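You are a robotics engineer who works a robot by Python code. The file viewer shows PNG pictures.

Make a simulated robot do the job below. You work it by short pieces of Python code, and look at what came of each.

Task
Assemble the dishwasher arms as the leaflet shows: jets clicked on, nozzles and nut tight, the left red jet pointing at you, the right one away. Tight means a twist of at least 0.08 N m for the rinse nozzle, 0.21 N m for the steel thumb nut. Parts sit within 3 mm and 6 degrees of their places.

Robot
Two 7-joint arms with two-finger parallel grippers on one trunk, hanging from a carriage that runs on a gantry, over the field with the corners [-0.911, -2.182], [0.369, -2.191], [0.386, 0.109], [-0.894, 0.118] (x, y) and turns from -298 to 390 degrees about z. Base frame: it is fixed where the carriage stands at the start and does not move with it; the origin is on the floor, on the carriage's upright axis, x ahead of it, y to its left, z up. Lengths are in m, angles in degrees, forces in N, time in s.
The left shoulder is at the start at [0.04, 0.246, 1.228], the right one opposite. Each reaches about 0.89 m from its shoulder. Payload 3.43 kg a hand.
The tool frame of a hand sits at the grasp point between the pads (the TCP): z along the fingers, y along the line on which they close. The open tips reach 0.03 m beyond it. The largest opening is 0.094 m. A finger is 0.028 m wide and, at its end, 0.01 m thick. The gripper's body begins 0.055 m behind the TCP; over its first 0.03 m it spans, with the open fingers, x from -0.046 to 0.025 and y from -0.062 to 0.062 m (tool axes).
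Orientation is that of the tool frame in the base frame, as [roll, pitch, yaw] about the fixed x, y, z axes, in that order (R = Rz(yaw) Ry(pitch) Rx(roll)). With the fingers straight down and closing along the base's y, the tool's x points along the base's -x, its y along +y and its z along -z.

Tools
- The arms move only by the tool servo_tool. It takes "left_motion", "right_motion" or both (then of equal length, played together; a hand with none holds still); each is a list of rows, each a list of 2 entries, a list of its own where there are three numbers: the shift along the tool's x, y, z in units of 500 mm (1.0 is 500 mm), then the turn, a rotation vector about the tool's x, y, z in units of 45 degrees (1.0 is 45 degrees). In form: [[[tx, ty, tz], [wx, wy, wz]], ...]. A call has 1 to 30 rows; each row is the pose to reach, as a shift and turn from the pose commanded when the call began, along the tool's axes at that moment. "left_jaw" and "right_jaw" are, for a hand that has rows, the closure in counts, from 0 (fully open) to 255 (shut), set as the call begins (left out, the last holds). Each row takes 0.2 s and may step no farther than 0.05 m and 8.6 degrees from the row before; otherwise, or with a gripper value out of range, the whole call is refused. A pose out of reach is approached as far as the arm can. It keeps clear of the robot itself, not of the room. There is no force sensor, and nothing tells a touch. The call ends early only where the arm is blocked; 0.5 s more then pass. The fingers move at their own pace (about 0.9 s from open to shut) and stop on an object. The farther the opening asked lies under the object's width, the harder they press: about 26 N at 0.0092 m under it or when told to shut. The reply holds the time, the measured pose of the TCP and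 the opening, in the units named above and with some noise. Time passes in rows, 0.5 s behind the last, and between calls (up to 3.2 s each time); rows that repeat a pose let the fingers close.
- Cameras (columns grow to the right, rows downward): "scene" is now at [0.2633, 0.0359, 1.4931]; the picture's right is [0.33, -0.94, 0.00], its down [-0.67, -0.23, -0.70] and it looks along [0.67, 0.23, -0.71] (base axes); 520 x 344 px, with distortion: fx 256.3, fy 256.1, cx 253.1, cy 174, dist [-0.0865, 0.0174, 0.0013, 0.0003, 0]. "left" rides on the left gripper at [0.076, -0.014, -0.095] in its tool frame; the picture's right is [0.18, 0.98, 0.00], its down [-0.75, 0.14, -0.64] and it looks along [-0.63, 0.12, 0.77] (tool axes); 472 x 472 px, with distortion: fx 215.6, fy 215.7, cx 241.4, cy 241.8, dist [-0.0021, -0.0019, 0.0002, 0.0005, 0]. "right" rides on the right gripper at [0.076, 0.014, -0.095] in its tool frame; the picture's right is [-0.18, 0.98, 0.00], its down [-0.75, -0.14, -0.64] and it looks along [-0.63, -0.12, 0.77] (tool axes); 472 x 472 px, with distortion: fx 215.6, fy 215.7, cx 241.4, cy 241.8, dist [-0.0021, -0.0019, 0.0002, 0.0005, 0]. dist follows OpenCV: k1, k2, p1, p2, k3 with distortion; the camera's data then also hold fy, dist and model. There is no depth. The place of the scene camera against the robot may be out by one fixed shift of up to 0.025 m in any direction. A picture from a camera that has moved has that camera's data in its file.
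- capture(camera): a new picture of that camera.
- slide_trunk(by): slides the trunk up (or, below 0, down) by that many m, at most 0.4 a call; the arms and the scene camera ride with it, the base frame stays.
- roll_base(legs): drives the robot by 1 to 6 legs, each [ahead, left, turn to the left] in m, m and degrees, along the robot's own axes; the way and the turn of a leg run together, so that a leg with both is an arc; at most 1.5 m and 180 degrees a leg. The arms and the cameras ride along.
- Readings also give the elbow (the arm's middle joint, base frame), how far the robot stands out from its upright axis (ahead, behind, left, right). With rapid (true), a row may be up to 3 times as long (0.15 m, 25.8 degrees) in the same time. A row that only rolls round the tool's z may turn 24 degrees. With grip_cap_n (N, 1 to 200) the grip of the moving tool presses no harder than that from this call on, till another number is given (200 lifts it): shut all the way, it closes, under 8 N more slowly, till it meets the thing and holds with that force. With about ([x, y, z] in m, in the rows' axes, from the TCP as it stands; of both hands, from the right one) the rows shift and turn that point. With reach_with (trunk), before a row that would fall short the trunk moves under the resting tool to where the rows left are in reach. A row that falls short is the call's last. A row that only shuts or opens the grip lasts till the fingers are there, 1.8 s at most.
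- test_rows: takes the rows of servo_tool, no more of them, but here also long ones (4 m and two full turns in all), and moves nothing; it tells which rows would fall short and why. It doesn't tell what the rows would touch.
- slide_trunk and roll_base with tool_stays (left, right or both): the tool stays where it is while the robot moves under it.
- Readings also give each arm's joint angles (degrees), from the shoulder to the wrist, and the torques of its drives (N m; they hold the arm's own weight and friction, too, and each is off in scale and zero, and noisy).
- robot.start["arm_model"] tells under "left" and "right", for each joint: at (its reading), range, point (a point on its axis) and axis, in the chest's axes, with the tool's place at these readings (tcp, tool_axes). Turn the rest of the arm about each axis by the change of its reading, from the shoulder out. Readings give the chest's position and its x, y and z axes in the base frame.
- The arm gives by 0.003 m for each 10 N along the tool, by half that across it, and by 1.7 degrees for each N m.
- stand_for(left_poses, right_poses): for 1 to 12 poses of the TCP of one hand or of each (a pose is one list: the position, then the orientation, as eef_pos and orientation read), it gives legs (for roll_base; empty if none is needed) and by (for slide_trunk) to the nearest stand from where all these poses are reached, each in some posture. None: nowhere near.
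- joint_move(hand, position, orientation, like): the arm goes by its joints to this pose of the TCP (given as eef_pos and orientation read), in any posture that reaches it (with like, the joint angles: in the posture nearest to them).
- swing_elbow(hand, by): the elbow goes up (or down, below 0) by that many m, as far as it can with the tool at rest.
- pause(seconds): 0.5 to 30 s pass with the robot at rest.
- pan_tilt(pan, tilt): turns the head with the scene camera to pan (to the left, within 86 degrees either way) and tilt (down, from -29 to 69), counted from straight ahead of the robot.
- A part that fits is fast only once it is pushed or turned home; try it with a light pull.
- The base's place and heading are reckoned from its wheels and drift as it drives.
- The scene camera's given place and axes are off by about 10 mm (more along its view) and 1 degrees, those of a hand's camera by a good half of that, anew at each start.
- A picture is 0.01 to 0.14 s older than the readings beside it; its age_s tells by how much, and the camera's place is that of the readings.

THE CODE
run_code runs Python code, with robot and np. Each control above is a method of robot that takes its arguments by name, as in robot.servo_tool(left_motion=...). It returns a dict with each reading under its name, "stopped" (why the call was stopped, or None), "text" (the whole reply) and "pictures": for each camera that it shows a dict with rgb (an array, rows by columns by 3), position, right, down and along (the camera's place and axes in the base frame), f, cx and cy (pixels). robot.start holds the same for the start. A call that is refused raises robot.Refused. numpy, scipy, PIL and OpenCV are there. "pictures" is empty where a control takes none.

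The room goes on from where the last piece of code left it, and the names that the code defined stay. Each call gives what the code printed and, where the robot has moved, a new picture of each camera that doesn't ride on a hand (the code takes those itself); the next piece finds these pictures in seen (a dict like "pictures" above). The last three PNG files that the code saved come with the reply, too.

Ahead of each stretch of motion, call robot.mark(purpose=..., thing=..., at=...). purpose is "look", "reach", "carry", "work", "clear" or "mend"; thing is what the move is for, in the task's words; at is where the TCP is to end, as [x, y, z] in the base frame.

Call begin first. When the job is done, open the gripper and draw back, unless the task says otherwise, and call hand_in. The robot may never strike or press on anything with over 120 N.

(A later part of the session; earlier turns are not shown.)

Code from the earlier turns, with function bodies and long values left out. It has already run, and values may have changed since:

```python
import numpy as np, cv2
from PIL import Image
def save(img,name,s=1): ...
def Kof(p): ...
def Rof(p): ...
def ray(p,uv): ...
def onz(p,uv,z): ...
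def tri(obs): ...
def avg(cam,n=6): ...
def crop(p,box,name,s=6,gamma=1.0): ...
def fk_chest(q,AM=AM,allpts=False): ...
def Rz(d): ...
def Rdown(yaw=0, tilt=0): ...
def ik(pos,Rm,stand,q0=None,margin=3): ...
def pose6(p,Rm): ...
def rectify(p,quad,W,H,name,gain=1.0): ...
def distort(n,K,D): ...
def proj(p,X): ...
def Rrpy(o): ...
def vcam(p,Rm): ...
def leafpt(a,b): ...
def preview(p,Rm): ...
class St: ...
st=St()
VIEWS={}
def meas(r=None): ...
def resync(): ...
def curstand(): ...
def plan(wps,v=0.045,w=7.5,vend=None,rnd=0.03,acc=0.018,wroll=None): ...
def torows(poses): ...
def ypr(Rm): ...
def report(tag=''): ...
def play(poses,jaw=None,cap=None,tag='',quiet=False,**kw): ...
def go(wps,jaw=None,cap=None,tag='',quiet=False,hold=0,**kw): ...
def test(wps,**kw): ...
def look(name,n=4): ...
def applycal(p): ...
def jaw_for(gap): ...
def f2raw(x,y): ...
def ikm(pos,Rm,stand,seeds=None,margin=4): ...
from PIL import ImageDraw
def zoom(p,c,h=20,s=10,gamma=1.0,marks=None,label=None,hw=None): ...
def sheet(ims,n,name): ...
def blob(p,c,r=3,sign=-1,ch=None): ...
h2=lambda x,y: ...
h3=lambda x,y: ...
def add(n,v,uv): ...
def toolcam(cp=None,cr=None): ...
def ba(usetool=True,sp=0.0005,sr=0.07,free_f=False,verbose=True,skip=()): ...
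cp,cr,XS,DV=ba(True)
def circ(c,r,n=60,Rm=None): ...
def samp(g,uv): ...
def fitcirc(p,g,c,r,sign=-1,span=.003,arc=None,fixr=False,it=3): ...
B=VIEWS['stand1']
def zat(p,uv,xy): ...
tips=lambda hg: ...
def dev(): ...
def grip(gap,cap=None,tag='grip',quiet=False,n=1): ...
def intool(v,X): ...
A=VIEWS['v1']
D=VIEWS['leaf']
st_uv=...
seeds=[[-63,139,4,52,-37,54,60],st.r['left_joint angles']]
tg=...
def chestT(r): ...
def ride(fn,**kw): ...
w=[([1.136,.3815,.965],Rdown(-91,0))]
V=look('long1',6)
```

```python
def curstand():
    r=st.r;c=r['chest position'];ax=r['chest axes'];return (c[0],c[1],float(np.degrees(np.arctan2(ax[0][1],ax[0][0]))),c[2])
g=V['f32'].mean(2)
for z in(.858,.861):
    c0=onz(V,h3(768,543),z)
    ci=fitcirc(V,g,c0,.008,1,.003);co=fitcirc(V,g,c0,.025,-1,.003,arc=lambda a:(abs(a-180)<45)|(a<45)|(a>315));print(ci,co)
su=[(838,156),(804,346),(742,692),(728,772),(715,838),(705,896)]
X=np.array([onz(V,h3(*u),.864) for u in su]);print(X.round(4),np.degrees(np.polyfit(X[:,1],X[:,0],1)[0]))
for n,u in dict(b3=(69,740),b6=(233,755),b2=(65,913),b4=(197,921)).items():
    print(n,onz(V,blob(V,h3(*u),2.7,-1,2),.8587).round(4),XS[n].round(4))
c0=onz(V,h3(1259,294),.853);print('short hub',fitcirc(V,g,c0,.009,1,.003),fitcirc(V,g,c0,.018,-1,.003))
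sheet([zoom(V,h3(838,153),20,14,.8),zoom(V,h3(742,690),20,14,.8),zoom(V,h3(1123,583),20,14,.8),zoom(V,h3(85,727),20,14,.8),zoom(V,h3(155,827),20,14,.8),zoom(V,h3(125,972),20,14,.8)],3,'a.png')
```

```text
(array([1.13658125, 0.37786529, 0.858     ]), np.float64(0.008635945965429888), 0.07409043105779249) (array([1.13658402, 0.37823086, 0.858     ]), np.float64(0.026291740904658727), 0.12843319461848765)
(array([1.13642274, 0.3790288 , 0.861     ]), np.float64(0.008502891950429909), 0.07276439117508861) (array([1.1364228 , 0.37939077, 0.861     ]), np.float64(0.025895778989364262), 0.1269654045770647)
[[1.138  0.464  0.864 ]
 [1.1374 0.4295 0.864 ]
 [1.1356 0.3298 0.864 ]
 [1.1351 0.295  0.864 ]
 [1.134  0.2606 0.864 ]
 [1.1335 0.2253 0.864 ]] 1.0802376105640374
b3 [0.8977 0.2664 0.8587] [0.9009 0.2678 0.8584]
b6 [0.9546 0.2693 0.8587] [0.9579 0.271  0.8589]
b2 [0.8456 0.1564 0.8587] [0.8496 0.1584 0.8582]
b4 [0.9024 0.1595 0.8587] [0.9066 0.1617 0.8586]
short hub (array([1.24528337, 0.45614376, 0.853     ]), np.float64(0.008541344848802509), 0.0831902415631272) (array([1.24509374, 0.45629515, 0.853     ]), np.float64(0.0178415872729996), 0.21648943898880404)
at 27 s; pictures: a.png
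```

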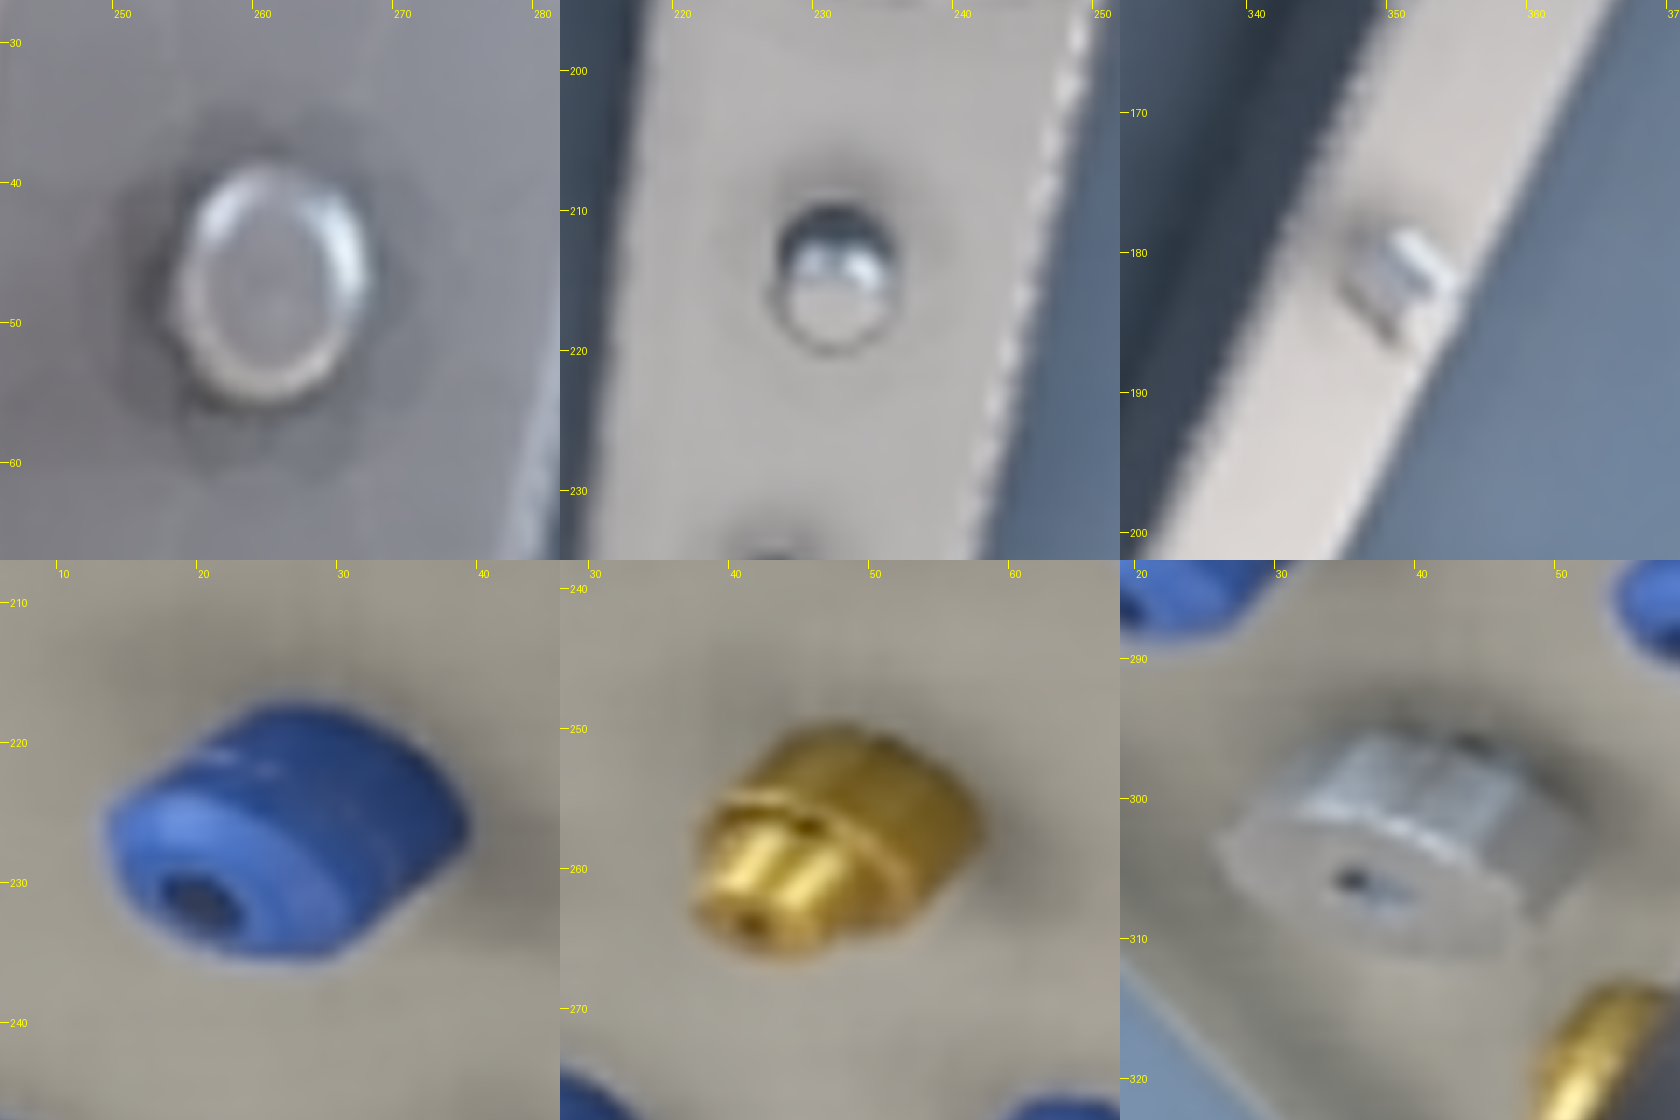

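```python
robot.mark(purpose="reach",thing="long wash arm",at=[1.1365,.379,.8745])
tg=np.array([1.1365,.379,.8745])-dev()*[.6,.4,.3]
go([(tg,Rdown(-91.0,0))],tag='long down',v=.03,acc=.012,vend=.004)
V=look('long2',4);g=V['f32'].mean(2)
V0=VIEWS['long1'];c1=fitcirc(V0,V0['f32'].mean(2),[1.1365,.379,.860],.0085,1,.003)[0]
c,rr,e=fitcirc(V,g,[1.1365,.379,.860],.0085,1,.004);print(c.round(4),rr,e,intool(V,c).round(4),tri([(V,proj(V,c)),(V0,proj(V0,c1))]))
sheet([zoom(V,(242,180),110,4,.8,[proj(V,circ(c,rr))],hw=130)],1,'a.png')
```

```text
long down t 28.4 p [1.1365 0.3797 0.8748] ytr [-91.1  -0.2  -0.1] gap 0.0745 dev mm [0.7 0.1 0.1] deg [ 0.2  0.1 -0.1] q [-60.9, 123.0, 3.9, 64.8, -35.8, 36.9, 51.4] tq [12.66, 10.57, 3.06, -6.74, 0.13, -0.22, -0.1] zc 1.2289 
[1.1375 0.3788 0.86  ] 0.008809624528860633 0.06771026230566517 [-0.0009  0.0011  0.0148] (array([1.1369886 , 0.37881112, 0.86014467]), [0.0005, 0.0005])
at 28 s; pictures: scene, a.png
```

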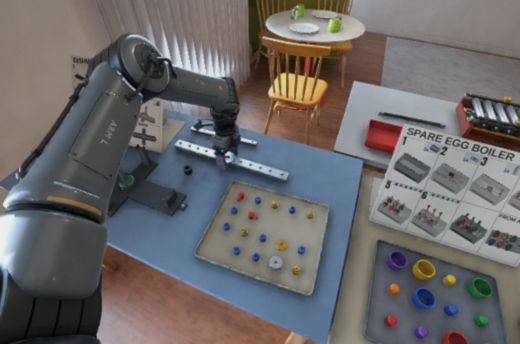

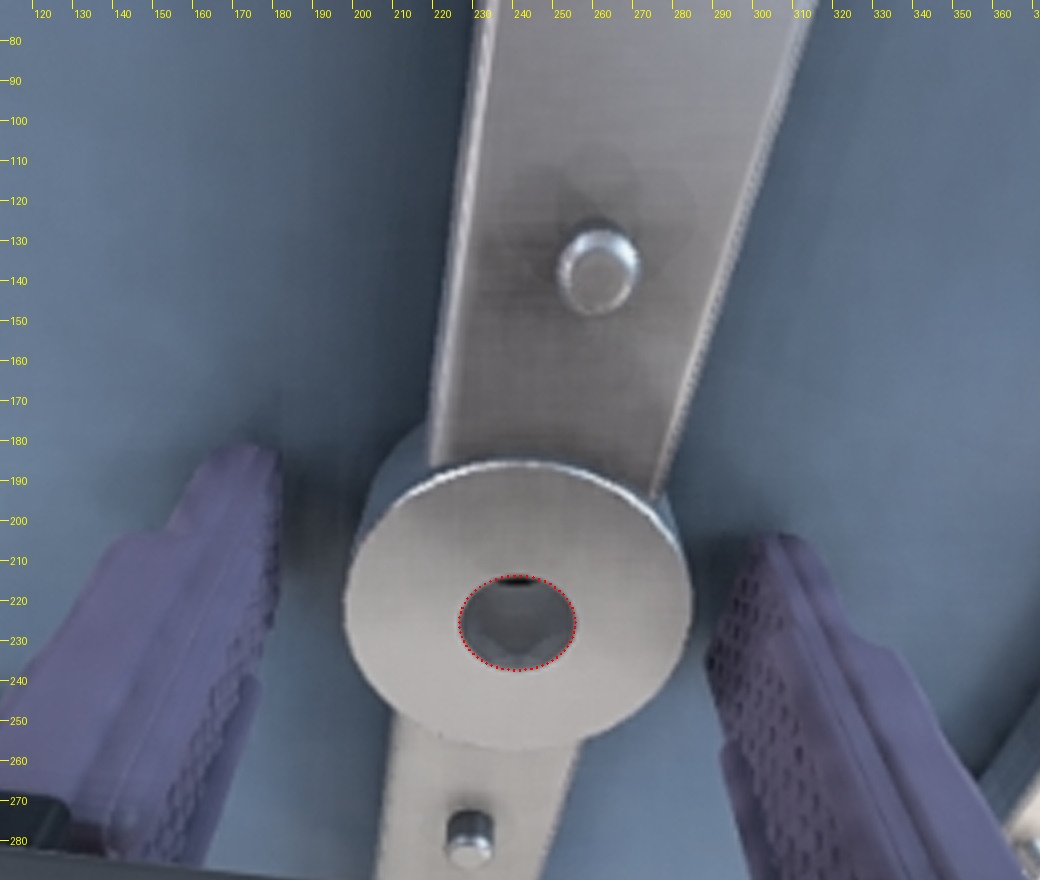

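```python
grip(0.0)
HUB=np.array([.9145,.633])
w=[([1.135,.380,.95],Rdown(-91,0)),([1.04,.43,1.025],Rdown(-90.8,0)),([HUB[0]+.008,HUB[1]-.02,1.03],Rdown(-90.3,0)),([HUB[0],HUB[1],1.016],Rdown(-90.3,0))]
test(w+[([HUB[0],HUB[1],.91],Rdown(-90.3,0))])
if .046<st.r['left_finger_gap']<.054:
    robot.mark(purpose="carry",thing="long wash arm",at=[.9145,.633,.911])
    go(w,tag='carry long',rnd=.04,v=.035,acc=.012)
    V=look('long3',6)
    save(V['rgb'][:320],'a.png',3.2)
```

```text
grip t 29.6 p [1.1365 0.3797 0.8746] ytr [-91.1  -0.1  -0.1] gap 0.0519 dev mm [ 0.7  0.1 -0.1] deg [ 0.1  0.1 -0.1] q [-60.9, 123.0, 3.9, 64.8, -35.8, 36.9, 51.3] tq [12.77, 11.11, 3.05, -6.82, 0.03, -0.27, -0.13] zc 1.2289 
14 rows: every row is in reach
carry long t 33.1 p [0.9151 0.6332 1.0136] ytr [-90.1  -0.2  -0.2] gap 0.0519 dev mm [ 0.6  0.2 -2.4] deg [0.2 0.2 0.2] q [21.8, 132.3, -75.1, 94.0, -41.5, 35.7, 22.5] tq [-2.54, 24.1, 5.42, -7.45, -0.05, -0.19, -0.05] zc 1.2286
at 33 s; pictures: scene, a.png
```

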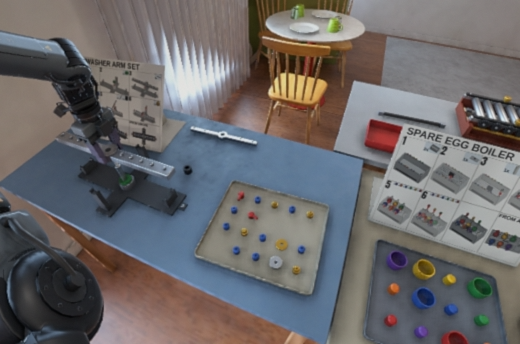

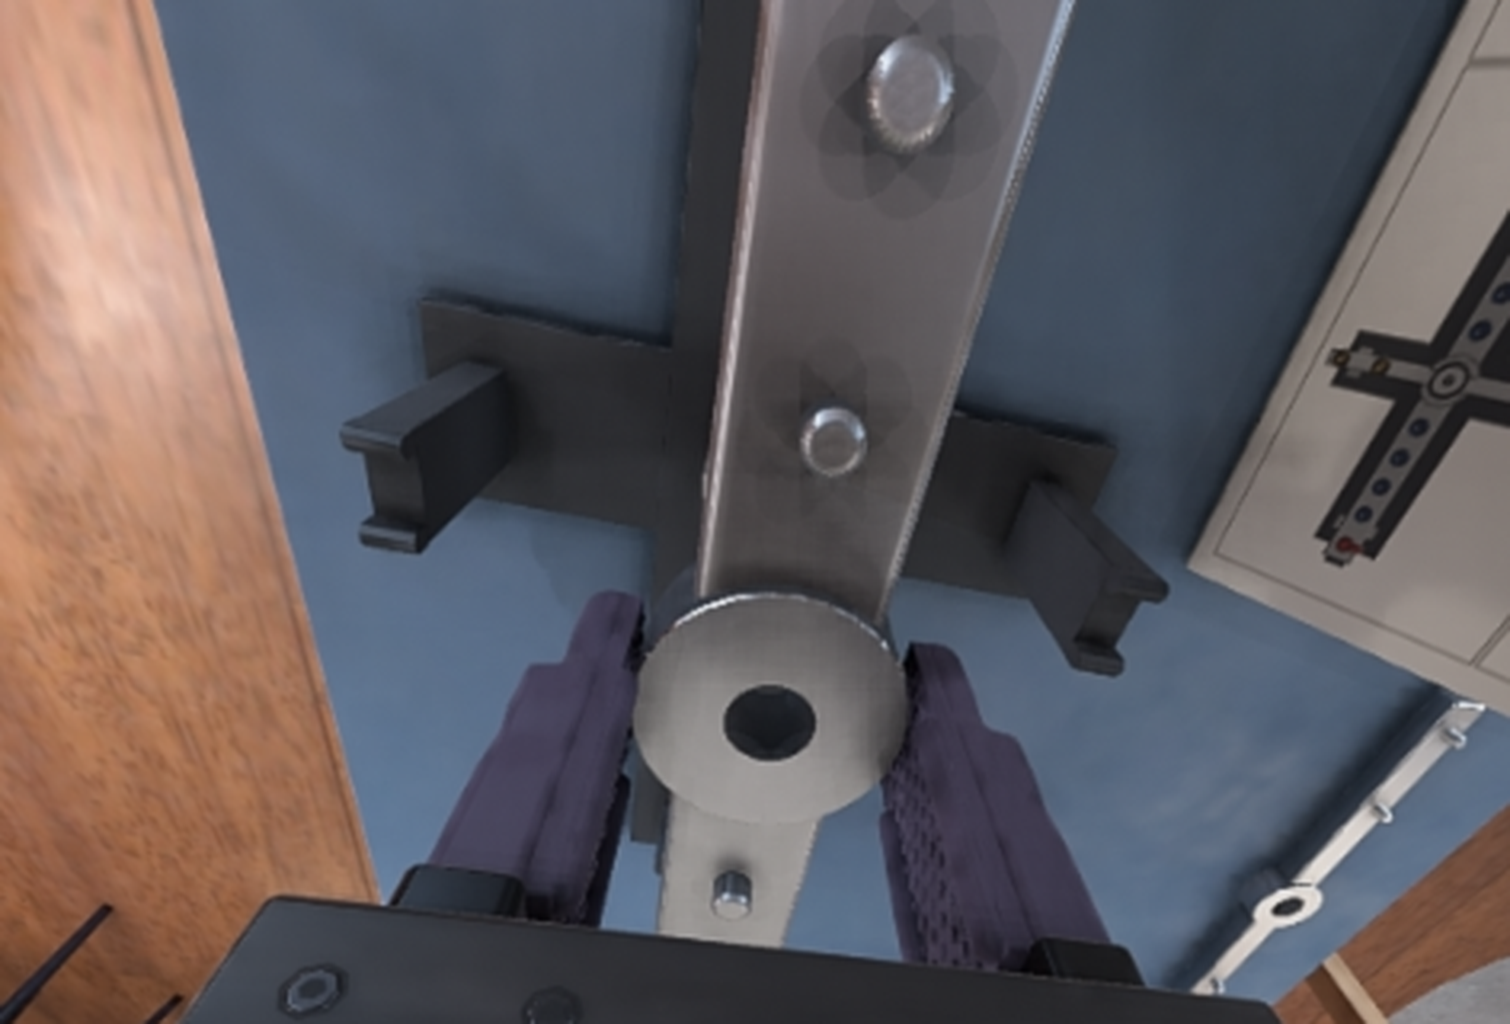

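```python
def edgepts(p,g,a,b,n=20,span=.004,sign=0):
    """find edge near 3D segment a-b (horizontal); returns 3D points"""
    a=np.array(a,float);b=np.array(b,float);d=(b-a)/np.linalg.norm(b-a);nn=np.array([-d[1],d[0],0])
    t=np.linspace(-span,span,41);base=a+np.linspace(0,1,n)[:,None]*(b-a)
    pr=samp(g,proj(p,base[:,None,:]+t[None,:,None]*nn));dd=np.gradient(pr,axis=1);dd=np.abs(dd) if sign==0 else np.clip(sign*dd,0,None)
    j=dd.argmax(1);win=np.abs(np.arange(41)[None]-j[:,None])<10;wt=np.clip(dd-.5*dd.max(1)[:,None],0,None)*win
    return base+((wt*t).sum(1)/wt.sum(1))[:,None]*nn
def ortho(p,c,z,h=.14,res=.0003,gamma=.6,hw=None,marks=None):
    hw=hw or h
    xs=c[0]+np.arange(h,-h,-res);ys=c[1]+np.arange(hw,-hw,-res)
    X=np.stack(np.broadcast_arrays(xs[:,None],ys[None,:],z),-1);uv=proj(p,X).astype(np.float32)
    im=cv2.remap(p['f32'],uv[...,0],uv[...,1],cv2.INTER_CUBIC);im=(255*np.clip(im/255,0,1)**gamma).astype(np.uint8)
    I=Image.fromarray(im);d=ImageDraw.Draw(I);stp=.02 if h>.05 else .005
    for x in np.arange(np.ceil(xs[-1]/stp),xs[0]/stp)*stp: Y=(xs[0]-x)/res;d.line([(0,Y),(8,Y)],fill='yellow');d.text((10,Y-5),f'{x:.3f}',fill='yellow')
    for y in np.arange(np.ceil(ys[-1]/stp),ys[0]/stp)*stp: X_=(ys[0]-y)/res;d.line([(X_,0),(X_,8)],fill='yellow');d.text((X_+2,8),f'{y:.3f}',fill='yellow')
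    for m in marks or []:
        for q in np.atleast_2d(m): X_,Y=(ys[0]-q[1])/res,(xs[0]-q[0])/res;d.ellipse([X_-1,Y-1,X_+1,Y+1],fill='red')
    return np.array(I)
ZP=.8445
sheet([ortho(V,HUB,ZP,.14,.0003,hw=.08),ortho(B,HUB,ZP,.14,.0003,hw=.08)],2,'a.png')
for nm,v in(('long3',V),('stand1',B)):
    g=v['f32'][...,2]
    for lab,a,b in[('front +y',[.802,.664,ZP],[.868,.664,ZP]),('front -y',[.84,.604,ZP],[.868,.604,ZP]),('back +y',[.985,.662,ZP],[1.03,.662,ZP]),('back -y',[.978,.603,ZP],[1.0,.603,ZP]),('front end',[.796,.655,ZP],[.796,.66,ZP]),('back end',[1.035,.652,ZP],[1.035,.66,ZP]),('long front',[.876,.68,ZP],[.876,.73,ZP])]:
        E=edgepts(v,g,a,b,span=.006);print(nm,lab,np.median(E,0).round(4),E.std(0).round(4))
T=toolcam();g=V['f32'].mean(2)
cw,rw,e=fitcirc(T,g,[-.0009,.0005,.0147],.0088,1,.003);print('hole in tool',cw,rw,e)
print([onz(T,h3(*u),.0117).round(4) for u in[(910,93),(833,443),(731,906)]])
```

```text
long3 front +y [0.835  0.6663 0.8445] [0.02  0.002 0.   ]
long3 front -y [0.854  0.6052 0.8445] [0.0085 0.0002 0.    ]
long3 back +y [1.0075 0.667  0.8445] [0.0137 0.0019 0.    ]
long3 back -y [0.989  0.6039 0.8445] [0.0067 0.0002 0.    ]
long3 front end [0.7971 0.6575 0.8445] [0.     0.0015 0.    ]
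long3 back end [1.0356 0.656  0.8445] [0.0001 0.0024 0.    ]
long3 long front [0.8741 0.705  0.8445] [0.0014 0.0152 0.    ]
stand1 front +y [0.835  0.6686 0.8445] [0.02   0.0038 0.    ]
stand1 front -y [0.854  0.6054 0.8445] [0.0085 0.0003 0.    ]
stand1 back +y [1.0075 0.6649 0.8445] [0.0137 0.001  0.    ]
stand1 back -y [0.989  0.6045 0.8445] [0.0067 0.0002 0.    ]
stand1 front end [0.797  0.6575 0.8445] [0.0004 0.0015 0.    ]
stand1 back end [1.0375 0.656  0.8445] [0.0017 0.0024 0.    ]
stand1 long front [0.8742 0.705  0.8445] [0.0014 0.0152 0.    ]
hole in tool [-0.00076966  0.00031431  0.0147    ] 0.00877735788645982 0.08146169252338946
[array([ 0.0861, -0.    ,  0.0117]), array([0.0505, 0.0001, 0.0117]), array([-0.0515,  0.0003,  0.0117])]
at 33 s; pictures: a.png
```

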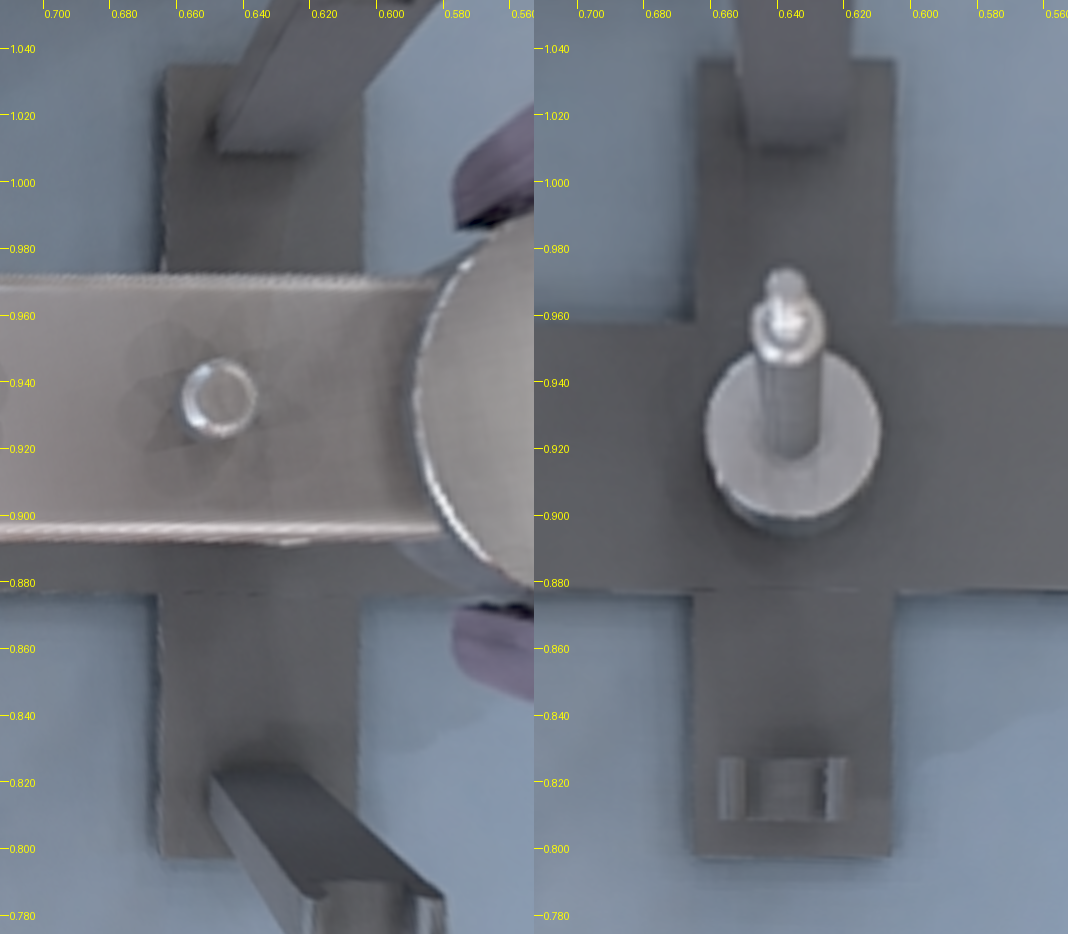

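```python
p=st.P+[.001,.0018,0];Rm=Rz(-.47)@st.R
go([([p[0],p[1],1.0],Rm),([p[0],p[1],.980],Rm)],tag='long on stud',v=.014,acc=.008,vend=.003,rnd=.006)
V=look('long4',6)
for lab,a,b in[('front -y',[.84,.604,ZP],[.868,.604,ZP]),('back -y',[.985,.603,ZP],[1.0,.603,ZP]),('front end',[.796,.655,ZP],[.796,.66,ZP]),('back end',[1.035,.652,ZP],[1.035,.66,ZP])]:
    E=edgepts(V,V['f32'][...,2],a,b,span=.004);print(lab,np.median(E,0).round(4),E.std(0).round(4))
print('hole',V['tcp']+V['Rt']@cw)
ax=V['tcp']+V['Rt']@cw
sheet([zoom(V,(241,222),30,12,.55,[proj(V,circ([ax[0],ax[1],.956],.003,20))])],1,'a.png')
```

```text
long on stud t 34.3 p [0.9159 0.6334 0.979 ] ytr [-90.5  -0.1  -0.2] gap 0.0519 dev mm [ 0.4 -1.4 -1. ] deg [0.1 0.2 0.3] q [22.7, 128.4, -77.6, 93.1, -39.4, 32.5, 22.7] tq [-1.57, 24.62, 5.17, -7.12, 0.06, -0.05, -0.13] zc 1.2286 
front -y [0.854  0.6037 0.8445] [0.0085 0.0002 0.    ]
back -y [0.9925 0.6024 0.8445] [0.0046 0.0002 0.    ]
front end [0.7963 0.6575 0.8445] [0.0001 0.0015 0.    ]
back end [1.0354 0.656  0.8445] [0.0001 0.0024 0.    ]
hole [0.91615649 0.63265373 0.96429767]
at 34 s; pictures: scene, a.png
```

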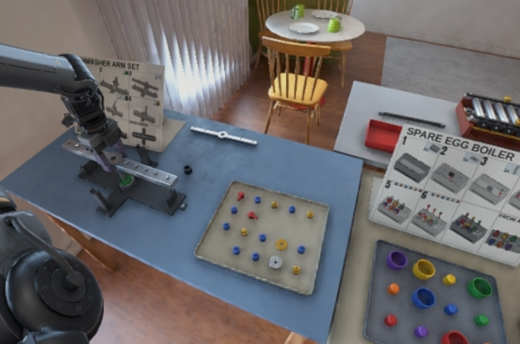

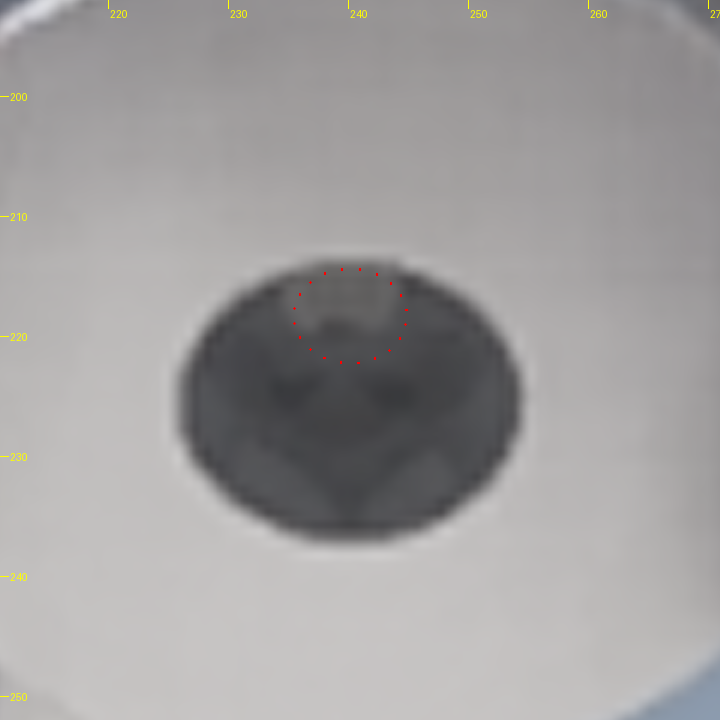

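```python
p=st.P+[-.0003,.0006,0]
go([([p[0],p[1],.973],st.R),([p[0],p[1],.960],st.R)],tag='long thread',v=.007,acc=.006,vend=.006,rnd=.002)
V=look('long5',3);T=toolcam()
cw2,rw,e=fitcirc(T,V['f32'].mean(2),cw,.026,-1,.003,arc=lambda a:(abs(a-180)<50));print(cw2,rw,e)
sheet([zoom(V,(241,200),90,4,.7)],1,'a.png')
```

```text
long thread t 35.2 p [0.9149 0.6332 0.958 ] ytr [-90.5  -0.1  -0.2] gap 0.0519 dev mm [-0.3 -2.2 -2. ] deg [0.1 0.2 0.3] q [23.4, 126.2, -79.2, 92.6, -38.2, 30.7, 23.1] tq [-2.46, 24.63, 5.04, -7.11, 0.04, -0.16, -0.1] zc 1.2286 
[0.00008158 0.00036935 0.0147    ] 0.026845083519950914 0.7199598855756929
at 35 s; pictures: scene, a.png
```

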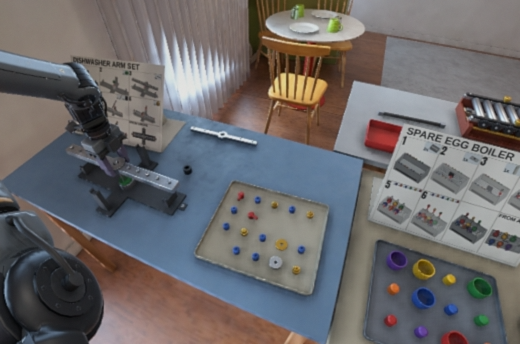

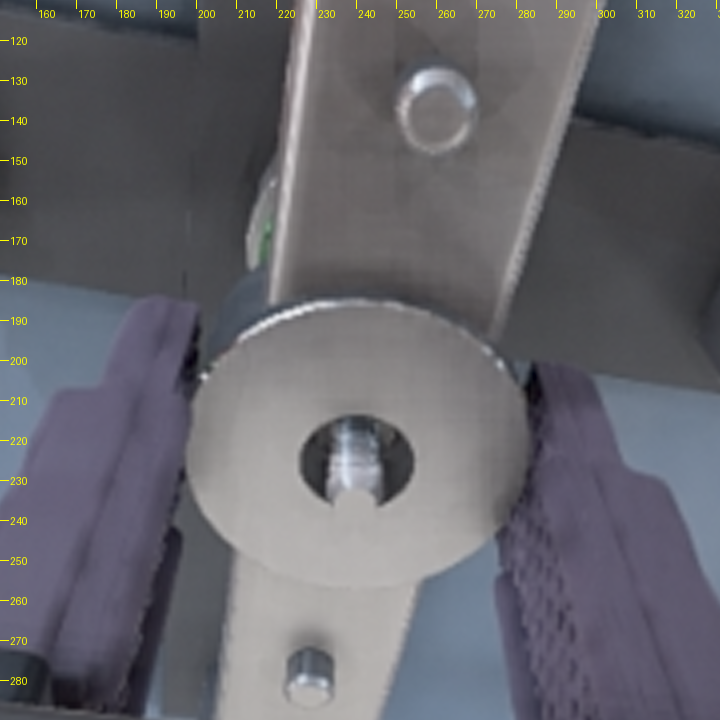

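```python
p=st.P+[0,-.0003,0]
go([([p[0],p[1],.9115],st.R)],tag='long seat',v=.014,acc=.006,vend=.003)
V=look('long6',3);Sx=avg('scene',4)
sheet([zoom(V,(241,200),90,4,.7),zoom(Sx,(125,180),72,5,.7)],2,'a.png')
print([onz(T,blob(V,h3(*u),3,1),.0117).round(4) for u in[(731,906)]])
```

```text
long seat t 36.5 p [0.9155 0.6338 0.9122] ytr [-90.4  -0.1  -0.2] gap 0.0519 dev mm [ 0.3 -1.3  0.7] deg [0.1 0.2 0.4] q [24.5, 120.8, -82.9, 90.6, -35.1, 27.3, 23.8] tq [-1.83, 24.5, 4.57, -7.53, 0.29, -0.62, -0.02] zc 1.2287 
[array([-0.0491, -0.0018,  0.0117])]
at 36 s; pictures: scene, a.png
```

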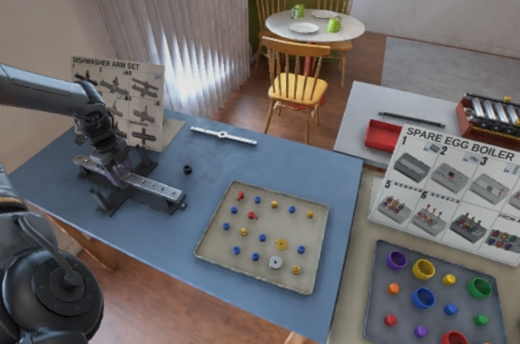

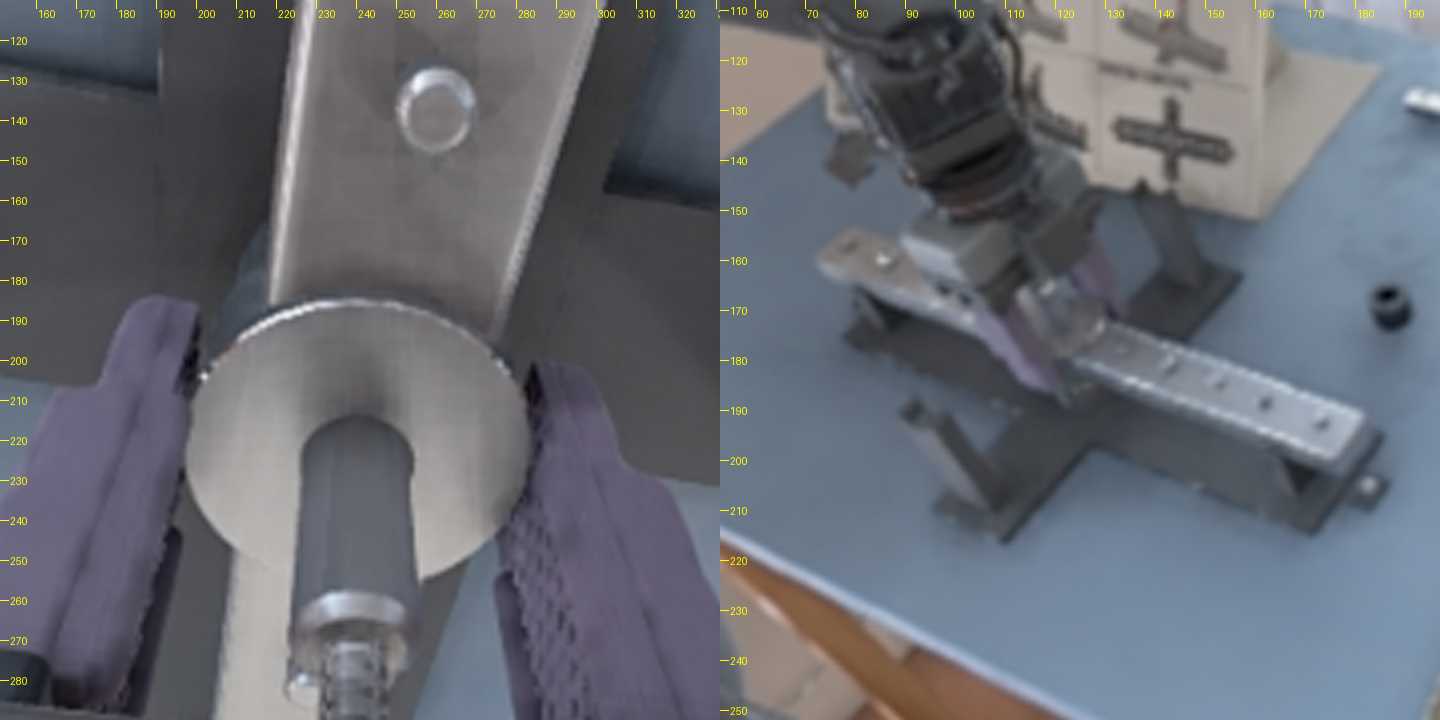

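```python
robot.mark(purpose="clear",thing="long wash arm",at=[.915,.633,1.0])
grip(.068)
SH=np.array([-.0033,-.0017,0])
J=XS['b3']+SH
w=[([st.P[0],st.P[1],1.012],st.R),([.905,.40,1.0],Rdown(-90,0)),([J[0],J[1]+.01,.955],Rdown(-90,0)),([J[0],J[1],.918],Rdown(-90,0))]
test(w+[([J[0],J[1],.875],Rdown(-90,0))])
ps=plan(w,rnd=.03);k=next(i for i,(p,_) in enumerate(ps) if p[1]<.60)
print(k,np.round([p for p,_ in ps],3)[:8])
play(ps[:k+1],tag='clear')
Vx=look('seated',3)
robot.mark(purpose="reach",thing="blue jet",at=[J[0],J[1],.8755])
play(ps[k+1:],jaw=jaw_for(.036),tag='over b3')
V=look('b3pre',6);Sx=avg('scene',4)
save(V['rgb'][:320],'a.png',3.2);save(Vx['rgb'][:320],'b.png',2.5)
```

```text
grip t 37.3 p [0.9153 0.6343 0.9118] ytr [-90.4  -0.1  -0.2] gap 0.0679 dev mm [ 0.1 -0.8  0.3] deg [0.1 0.2 0.4] q [24.5, 120.6, -83.0, 90.4, -35.0, 27.3, 23.8] tq [-2.54, 21.88, 4.2, -5.71, 0.0, -0.05, -0.12] zc 1.2286 
14 rows: every row is in reach
3 [[0.915 0.635 0.934]
 [0.915 0.635 0.973]
 [0.915 0.627 1.008]
 [0.913 0.587 1.01 ]
 [0.911 0.544 1.007]
 [0.909 0.5   1.005]
 [0.907 0.457 1.003]
 [0.906 0.414 1.   ]]
clear t 38.6 p [0.9147 0.587  1.0099] ytr [-90.4  -0.2  -0.2] gap 0.0679 dev mm [ 1.6 -0.3  0.3] deg [0.2 0.2 0.2] q [22.8, 133.5, -71.0, 101.5, -43.4, 31.2, 27.3] tq [-1.9, 19.6, 4.72, -6.05, 0.12, -0.02, -0.14] zc 1.2286 
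over b3 t 40.8 p [0.8983 0.2649 0.9188] ytr [-89.9   0.1   0.2] gap 0.0358 dev mm [ 0.7 -1.2  0.8] deg [-0.1 -0.2  0.1] q [-9.3, 105.6, -11.1, 125.6, -64.4, 0.9, 73.6] tq [6.23, 16.45, 6.51, -1.42, 0.01, -0.22, -0.04] zc 1.2287
at 41 s; pictures: scene, a.png, b.png
```

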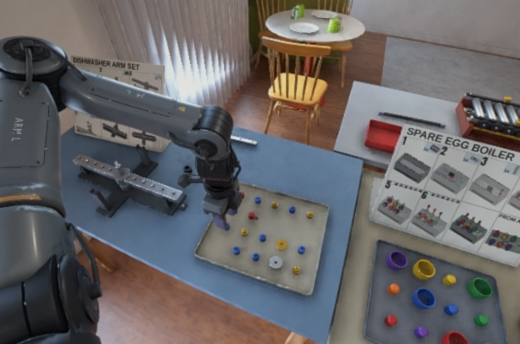

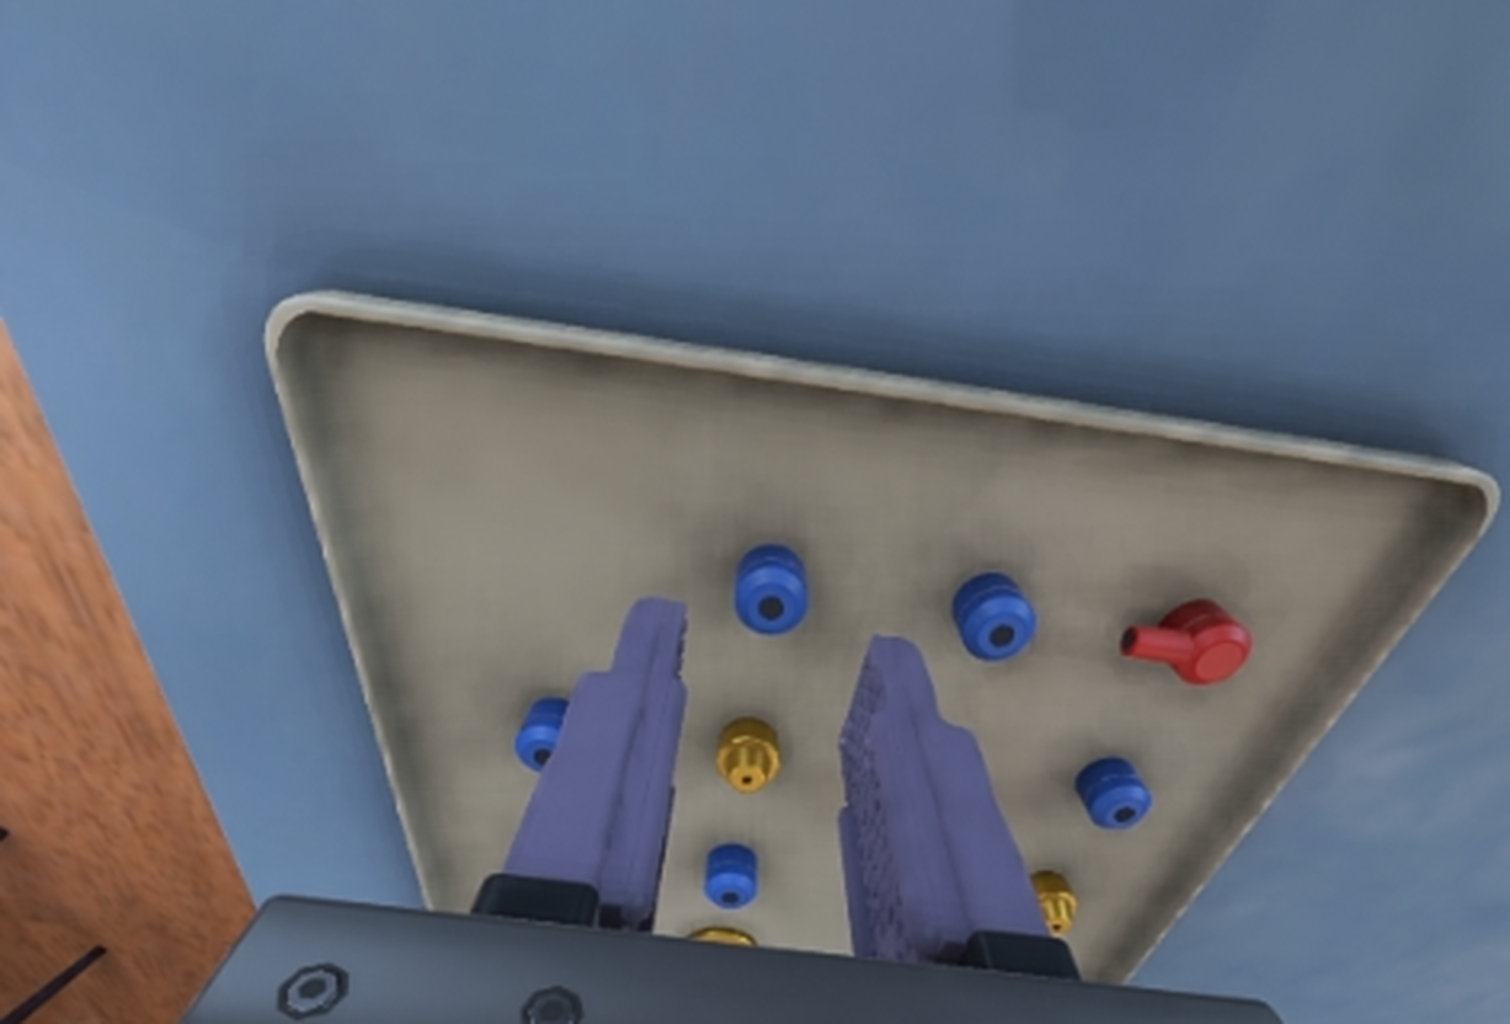

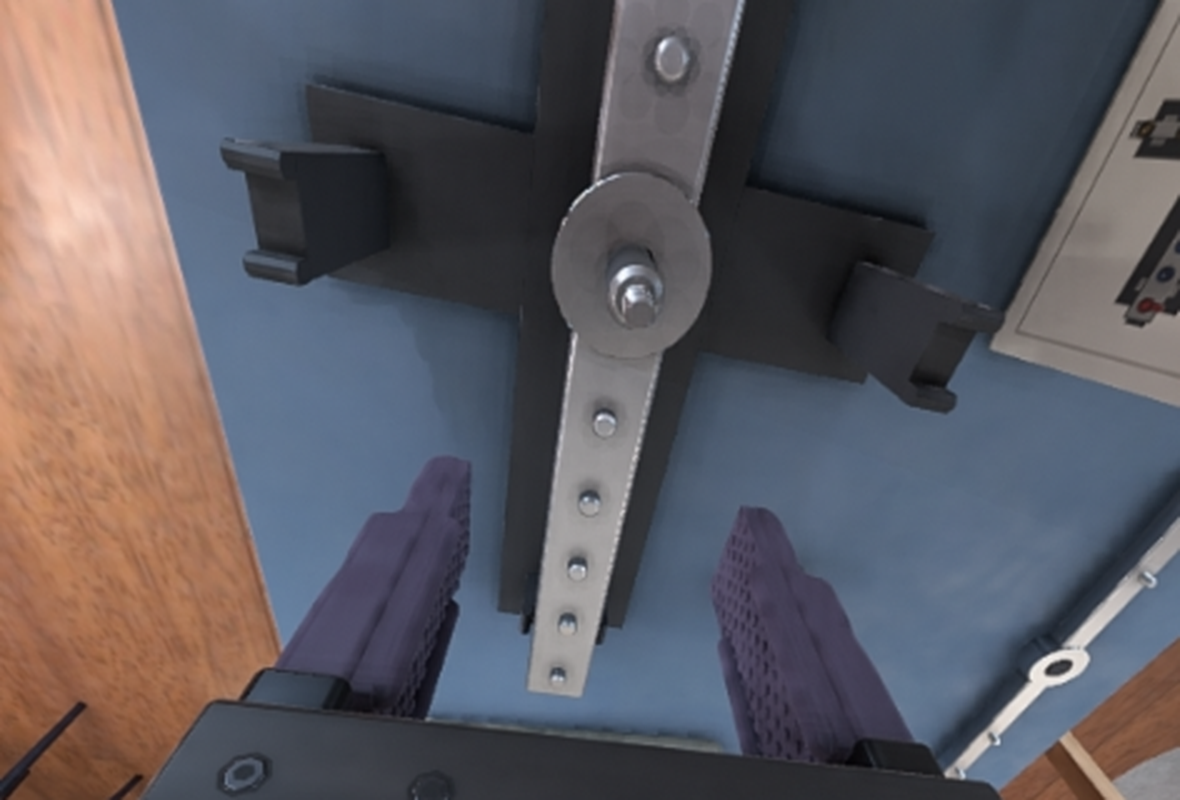

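```python
ZJ=.8587
def jettop(v,X,z=ZJ):
    uv=blob(v,proj(v,[X[0],X[1],z]),5 if np.linalg.norm(v['position']-[X[0],X[1],z])<.2 else 3.2,-1,2)
    c,rr,e=fitcirc(v,v['f32'][...,2],onz(v,uv,z),.003,1,.0015);return c,rr,e
JP={}
for n in('b3','b6','b7','b4'):
    c,rr,e=jettop(V,XS[n]+SH);JP[n]=c;print(n,c.round(4),round(rr,4),round(e,2),(c-XS[n]).round(4))
c=JP['b3'];f=V['f32'];gb=f[...,2]-f[...,0]
for z in(.840,.842,.844):
    print('bottom',z,fitcirc(V,gb,[c[0],c[1],z],.009,-1,.003,arc=lambda a:abs(a-90)<75))
m=[proj(V,circ(c,.003,20)),proj(V,circ([c[0],c[1],.8415],.009,40)),(proj(V,circ([c[0],c[1],.8555],.009,40)),'yellow')]
sheet([zoom(V,proj(V,c)-[0,5],24,12,.8,m),zoom(V,h3(1190,640),24,12,.8),zoom(V,h3(748,755),24,12,.8)],3,'a.png')
gx=Vx['f32'].mean(2)
for z in(.895,.8975,.900):
    print('hub top',fitcirc(Vx,gx,[.9158,.633,z],.026,-1,.003,arc=lambda a:(abs(a-180)<45)|(a<45)|(a>315)))
h25=lambda x,y:(x/2.5-.3,y/2.5-.3)
print(np.array([onz(Vx,h25(*u),.9005) for u in[(672,59),(604,425),(589,505),(577,572),(567,627),(558,678)]]).round(4))
# stud height from the in-hand view: base edge vs top
V2=VIEWS['long3'];T=toolcam();T['f32']=V2['f32']
sheet([zoom(T,(260,138),18,16,.8,[proj(T,circ([.0497,.0001,.0125],.003,24)),(proj(T,circ([.0497,.0001,.0185],.0045,24)),'yellow')]),zoom(T,(228,279),18,16,.8,[proj(T,circ([-.0508,.0003,.0125],.003,24)),(proj(T,circ([-.0508,.0003,.0185],.0045,24)),'yellow')])],2,'b.png')
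```

```text
b3 [0.8989 0.2655 0.8587] 0.003 0.08 [-0.002  -0.0023  0.0003]
b6 [0.9563 0.2683 0.8587] 0.003 0.07 [-0.0016 -0.0027 -0.0002]
b7 [1.0168 0.2177 0.8587] 0.0029 0.17 [-0.0007 -0.0029 -0.0002]
b4 [0.9044 0.1585 0.8587] 0.0027 0.21 [-0.0022 -0.0032  0.0001]
bottom 0.84 (array([0.89901789, 0.26463493, 0.84      ]), np.float64(0.008959096818093485), 0.0633114675439911)
bottom 0.842 (array([0.89884575, 0.26552987, 0.842     ]), np.float64(0.00884442908153108), 0.0659863355610475)
bottom 0.844 (array([0.89868867, 0.26639648, 0.844     ]), np.float64(0.008753987396247444), 0.06397387552748784)
hub top (array([0.91645877, 0.63399306, 0.895     ]), np.float64(0.02640895916698187), 0.1069932342256786)
hub top (array([0.91628929, 0.63432158, 0.8975    ]), np.float64(0.02609082629550289), 0.10584834316781104)
hub top (array([0.91611703, 0.63466003, 0.9       ]), np.float64(0.025770586737167755), 0.10455125953153799)
[[0.9167 0.6847 0.9005]
 [0.9161 0.5844 0.9005]
 [0.9159 0.5495 0.9005]
 [0.9158 0.514  0.9005]
 [0.9157 0.4792 0.9005]
 [0.9158 0.441  0.9005]]
at 41 s; pictures: a.png, b.png
```

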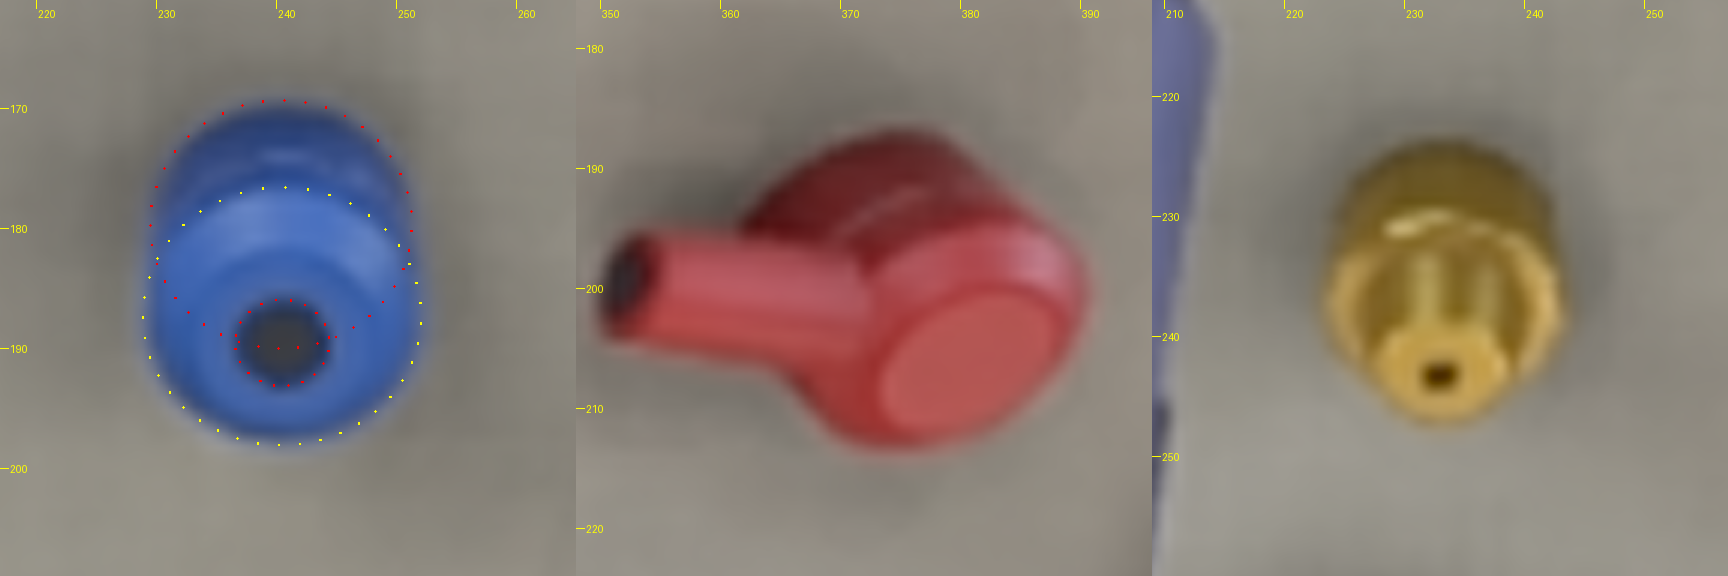

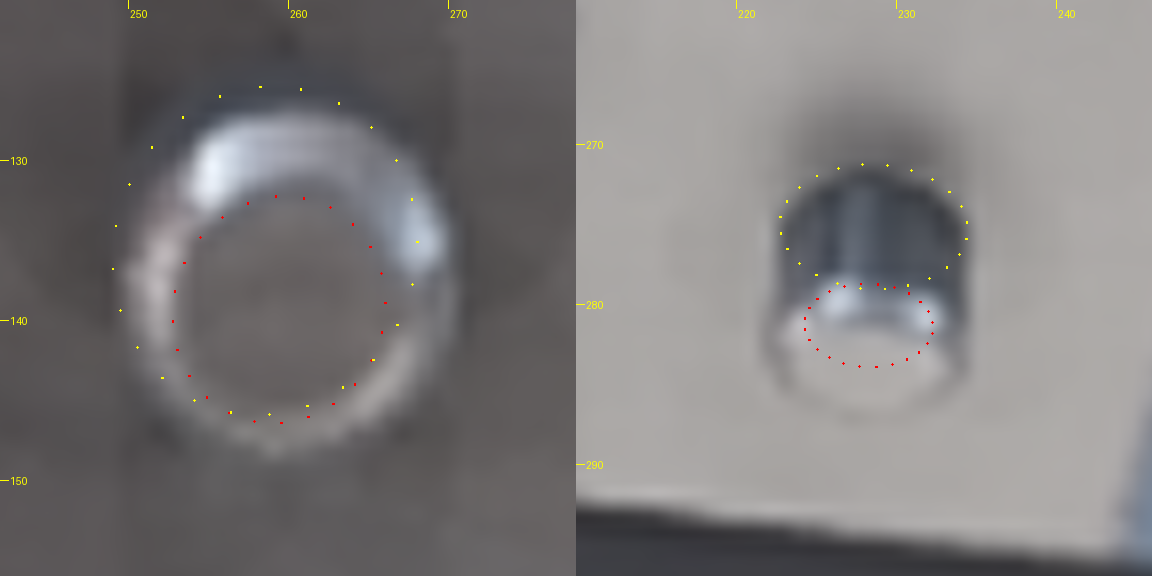

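```python
def torq(): return np.array(st.r['left_joint torques'])
ARMC=np.array([.9163,.6343]);ARMD=np.array([.004,1.0])
def stud(s): return np.r_[ARMC+ARMD*s,.9015]
J=JP['b3']
robot.mark(purpose="reach",thing="blue jet",at=[J[0],J[1],.8755])
go([(np.array([J[0],J[1],.8755])-dev()*[.5,.5,.5],st.R)],tag='down',v=.02,acc=.01,vend=.004)
grip(0.0)
V=look('b3grip',4);T=toolcam()
def jet_in_hand(v,z):
    T=toolcam();T['f32']=v['f32']
    uv=blob(T,proj(T,[0,0,z]),6,-1,2);c,rr,e=fitcirc(T,v['f32'][...,2],onz(T,uv,z),.003,1,.0015)
    f=v['f32'];cb,rb,eb=fitcirc(T,f[...,2]-f[...,0],[c[0],c[1],z+.0167],.009,-1,.002,arc=lambda a:(a<50)|(a>310),fixr=True)
    return c,rr,cb
zt=V['tcp'][2]-ZJ;print(zt,jet_in_hand(V,zt))
s_=stud(-.155)
w=[([J[0],J[1],.93],Rdown(-90,0)),([.912,.37,.972],Rdown(-90,0)),([s_[0],s_[1]-.015,.97],Rdown(-90,0)),([s_[0],s_[1],.964],Rdown(-90,0))]
if .014<st.r['left_finger_gap']<.02:
    robot.mark(purpose="carry",thing="blue jet",at=[s_[0],s_[1],.927])
    go(w,tag='hover',rnd=.03,acc=.014,vend=.005)
    V2=look('j1hover',6);print(jet_in_hand(V2,zt))
    sheet([zoom(V,(240,200),64,6,.8),zoom(V2,(245,170),64,6,.8,[proj(V2,circ(stud(s),.003,16)) for s in(-.155,-.12,-.085)])],2,'a.png')
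```

```text
down t 41.9 p [0.9    0.2664 0.8744] ytr [-89.9   0.1   0.2] gap 0.0358 dev mm [ 1.5  0.3 -0.7] deg [-0.1 -0.2  0.1] q [-22.1, 100.6, -3.3, 122.1, -63.1, -4.8, 70.7] tq [6.58, 15.44, 6.82, -0.59, 0.13, -0.16, -0.1] zc 1.2287 
grip t 42.8 p [0.9    0.2663 0.8745] ytr [-89.9   0.1   0.2] gap 0.0172 dev mm [ 1.5  0.2 -0.6] deg [-0.1 -0.2  0.1] q [-22.0, 100.6, -3.3, 122.1, -63.0, -4.8, 70.7] tq [6.1, 16.04, 7.06, -0.85, 0.09, -0.09, -0.09] zc 1.2286 
0.015800000000000036 (array([0.00101428, 0.00010212, 0.0158    ]), np.float64(0.0030746125460143683), array([ 0.00081039, -0.00019189,  0.0325    ]))
hover t 45.1 p [0.9154 0.4774 0.9634] ytr [-89.9   0.1   0.2] gap 0.0172 dev mm [-0.3 -1.9 -0.6] deg [-0.1 -0.2  0.1] q [19.1, 128.4, -61.6, 114.6, -42.6, 19.1, 43.8] tq [0.02, 19.84, 5.22, -4.52, 0.07, -0.16, -0.13] zc 1.2298 
(array([0.00109802, 0.0000849 , 0.0158    ]), np.float64(0.00303594487794222), array([ 0.00075851, -0.00001831,  0.0325    ]))
at 45 s; pictures: scene, a.png
```

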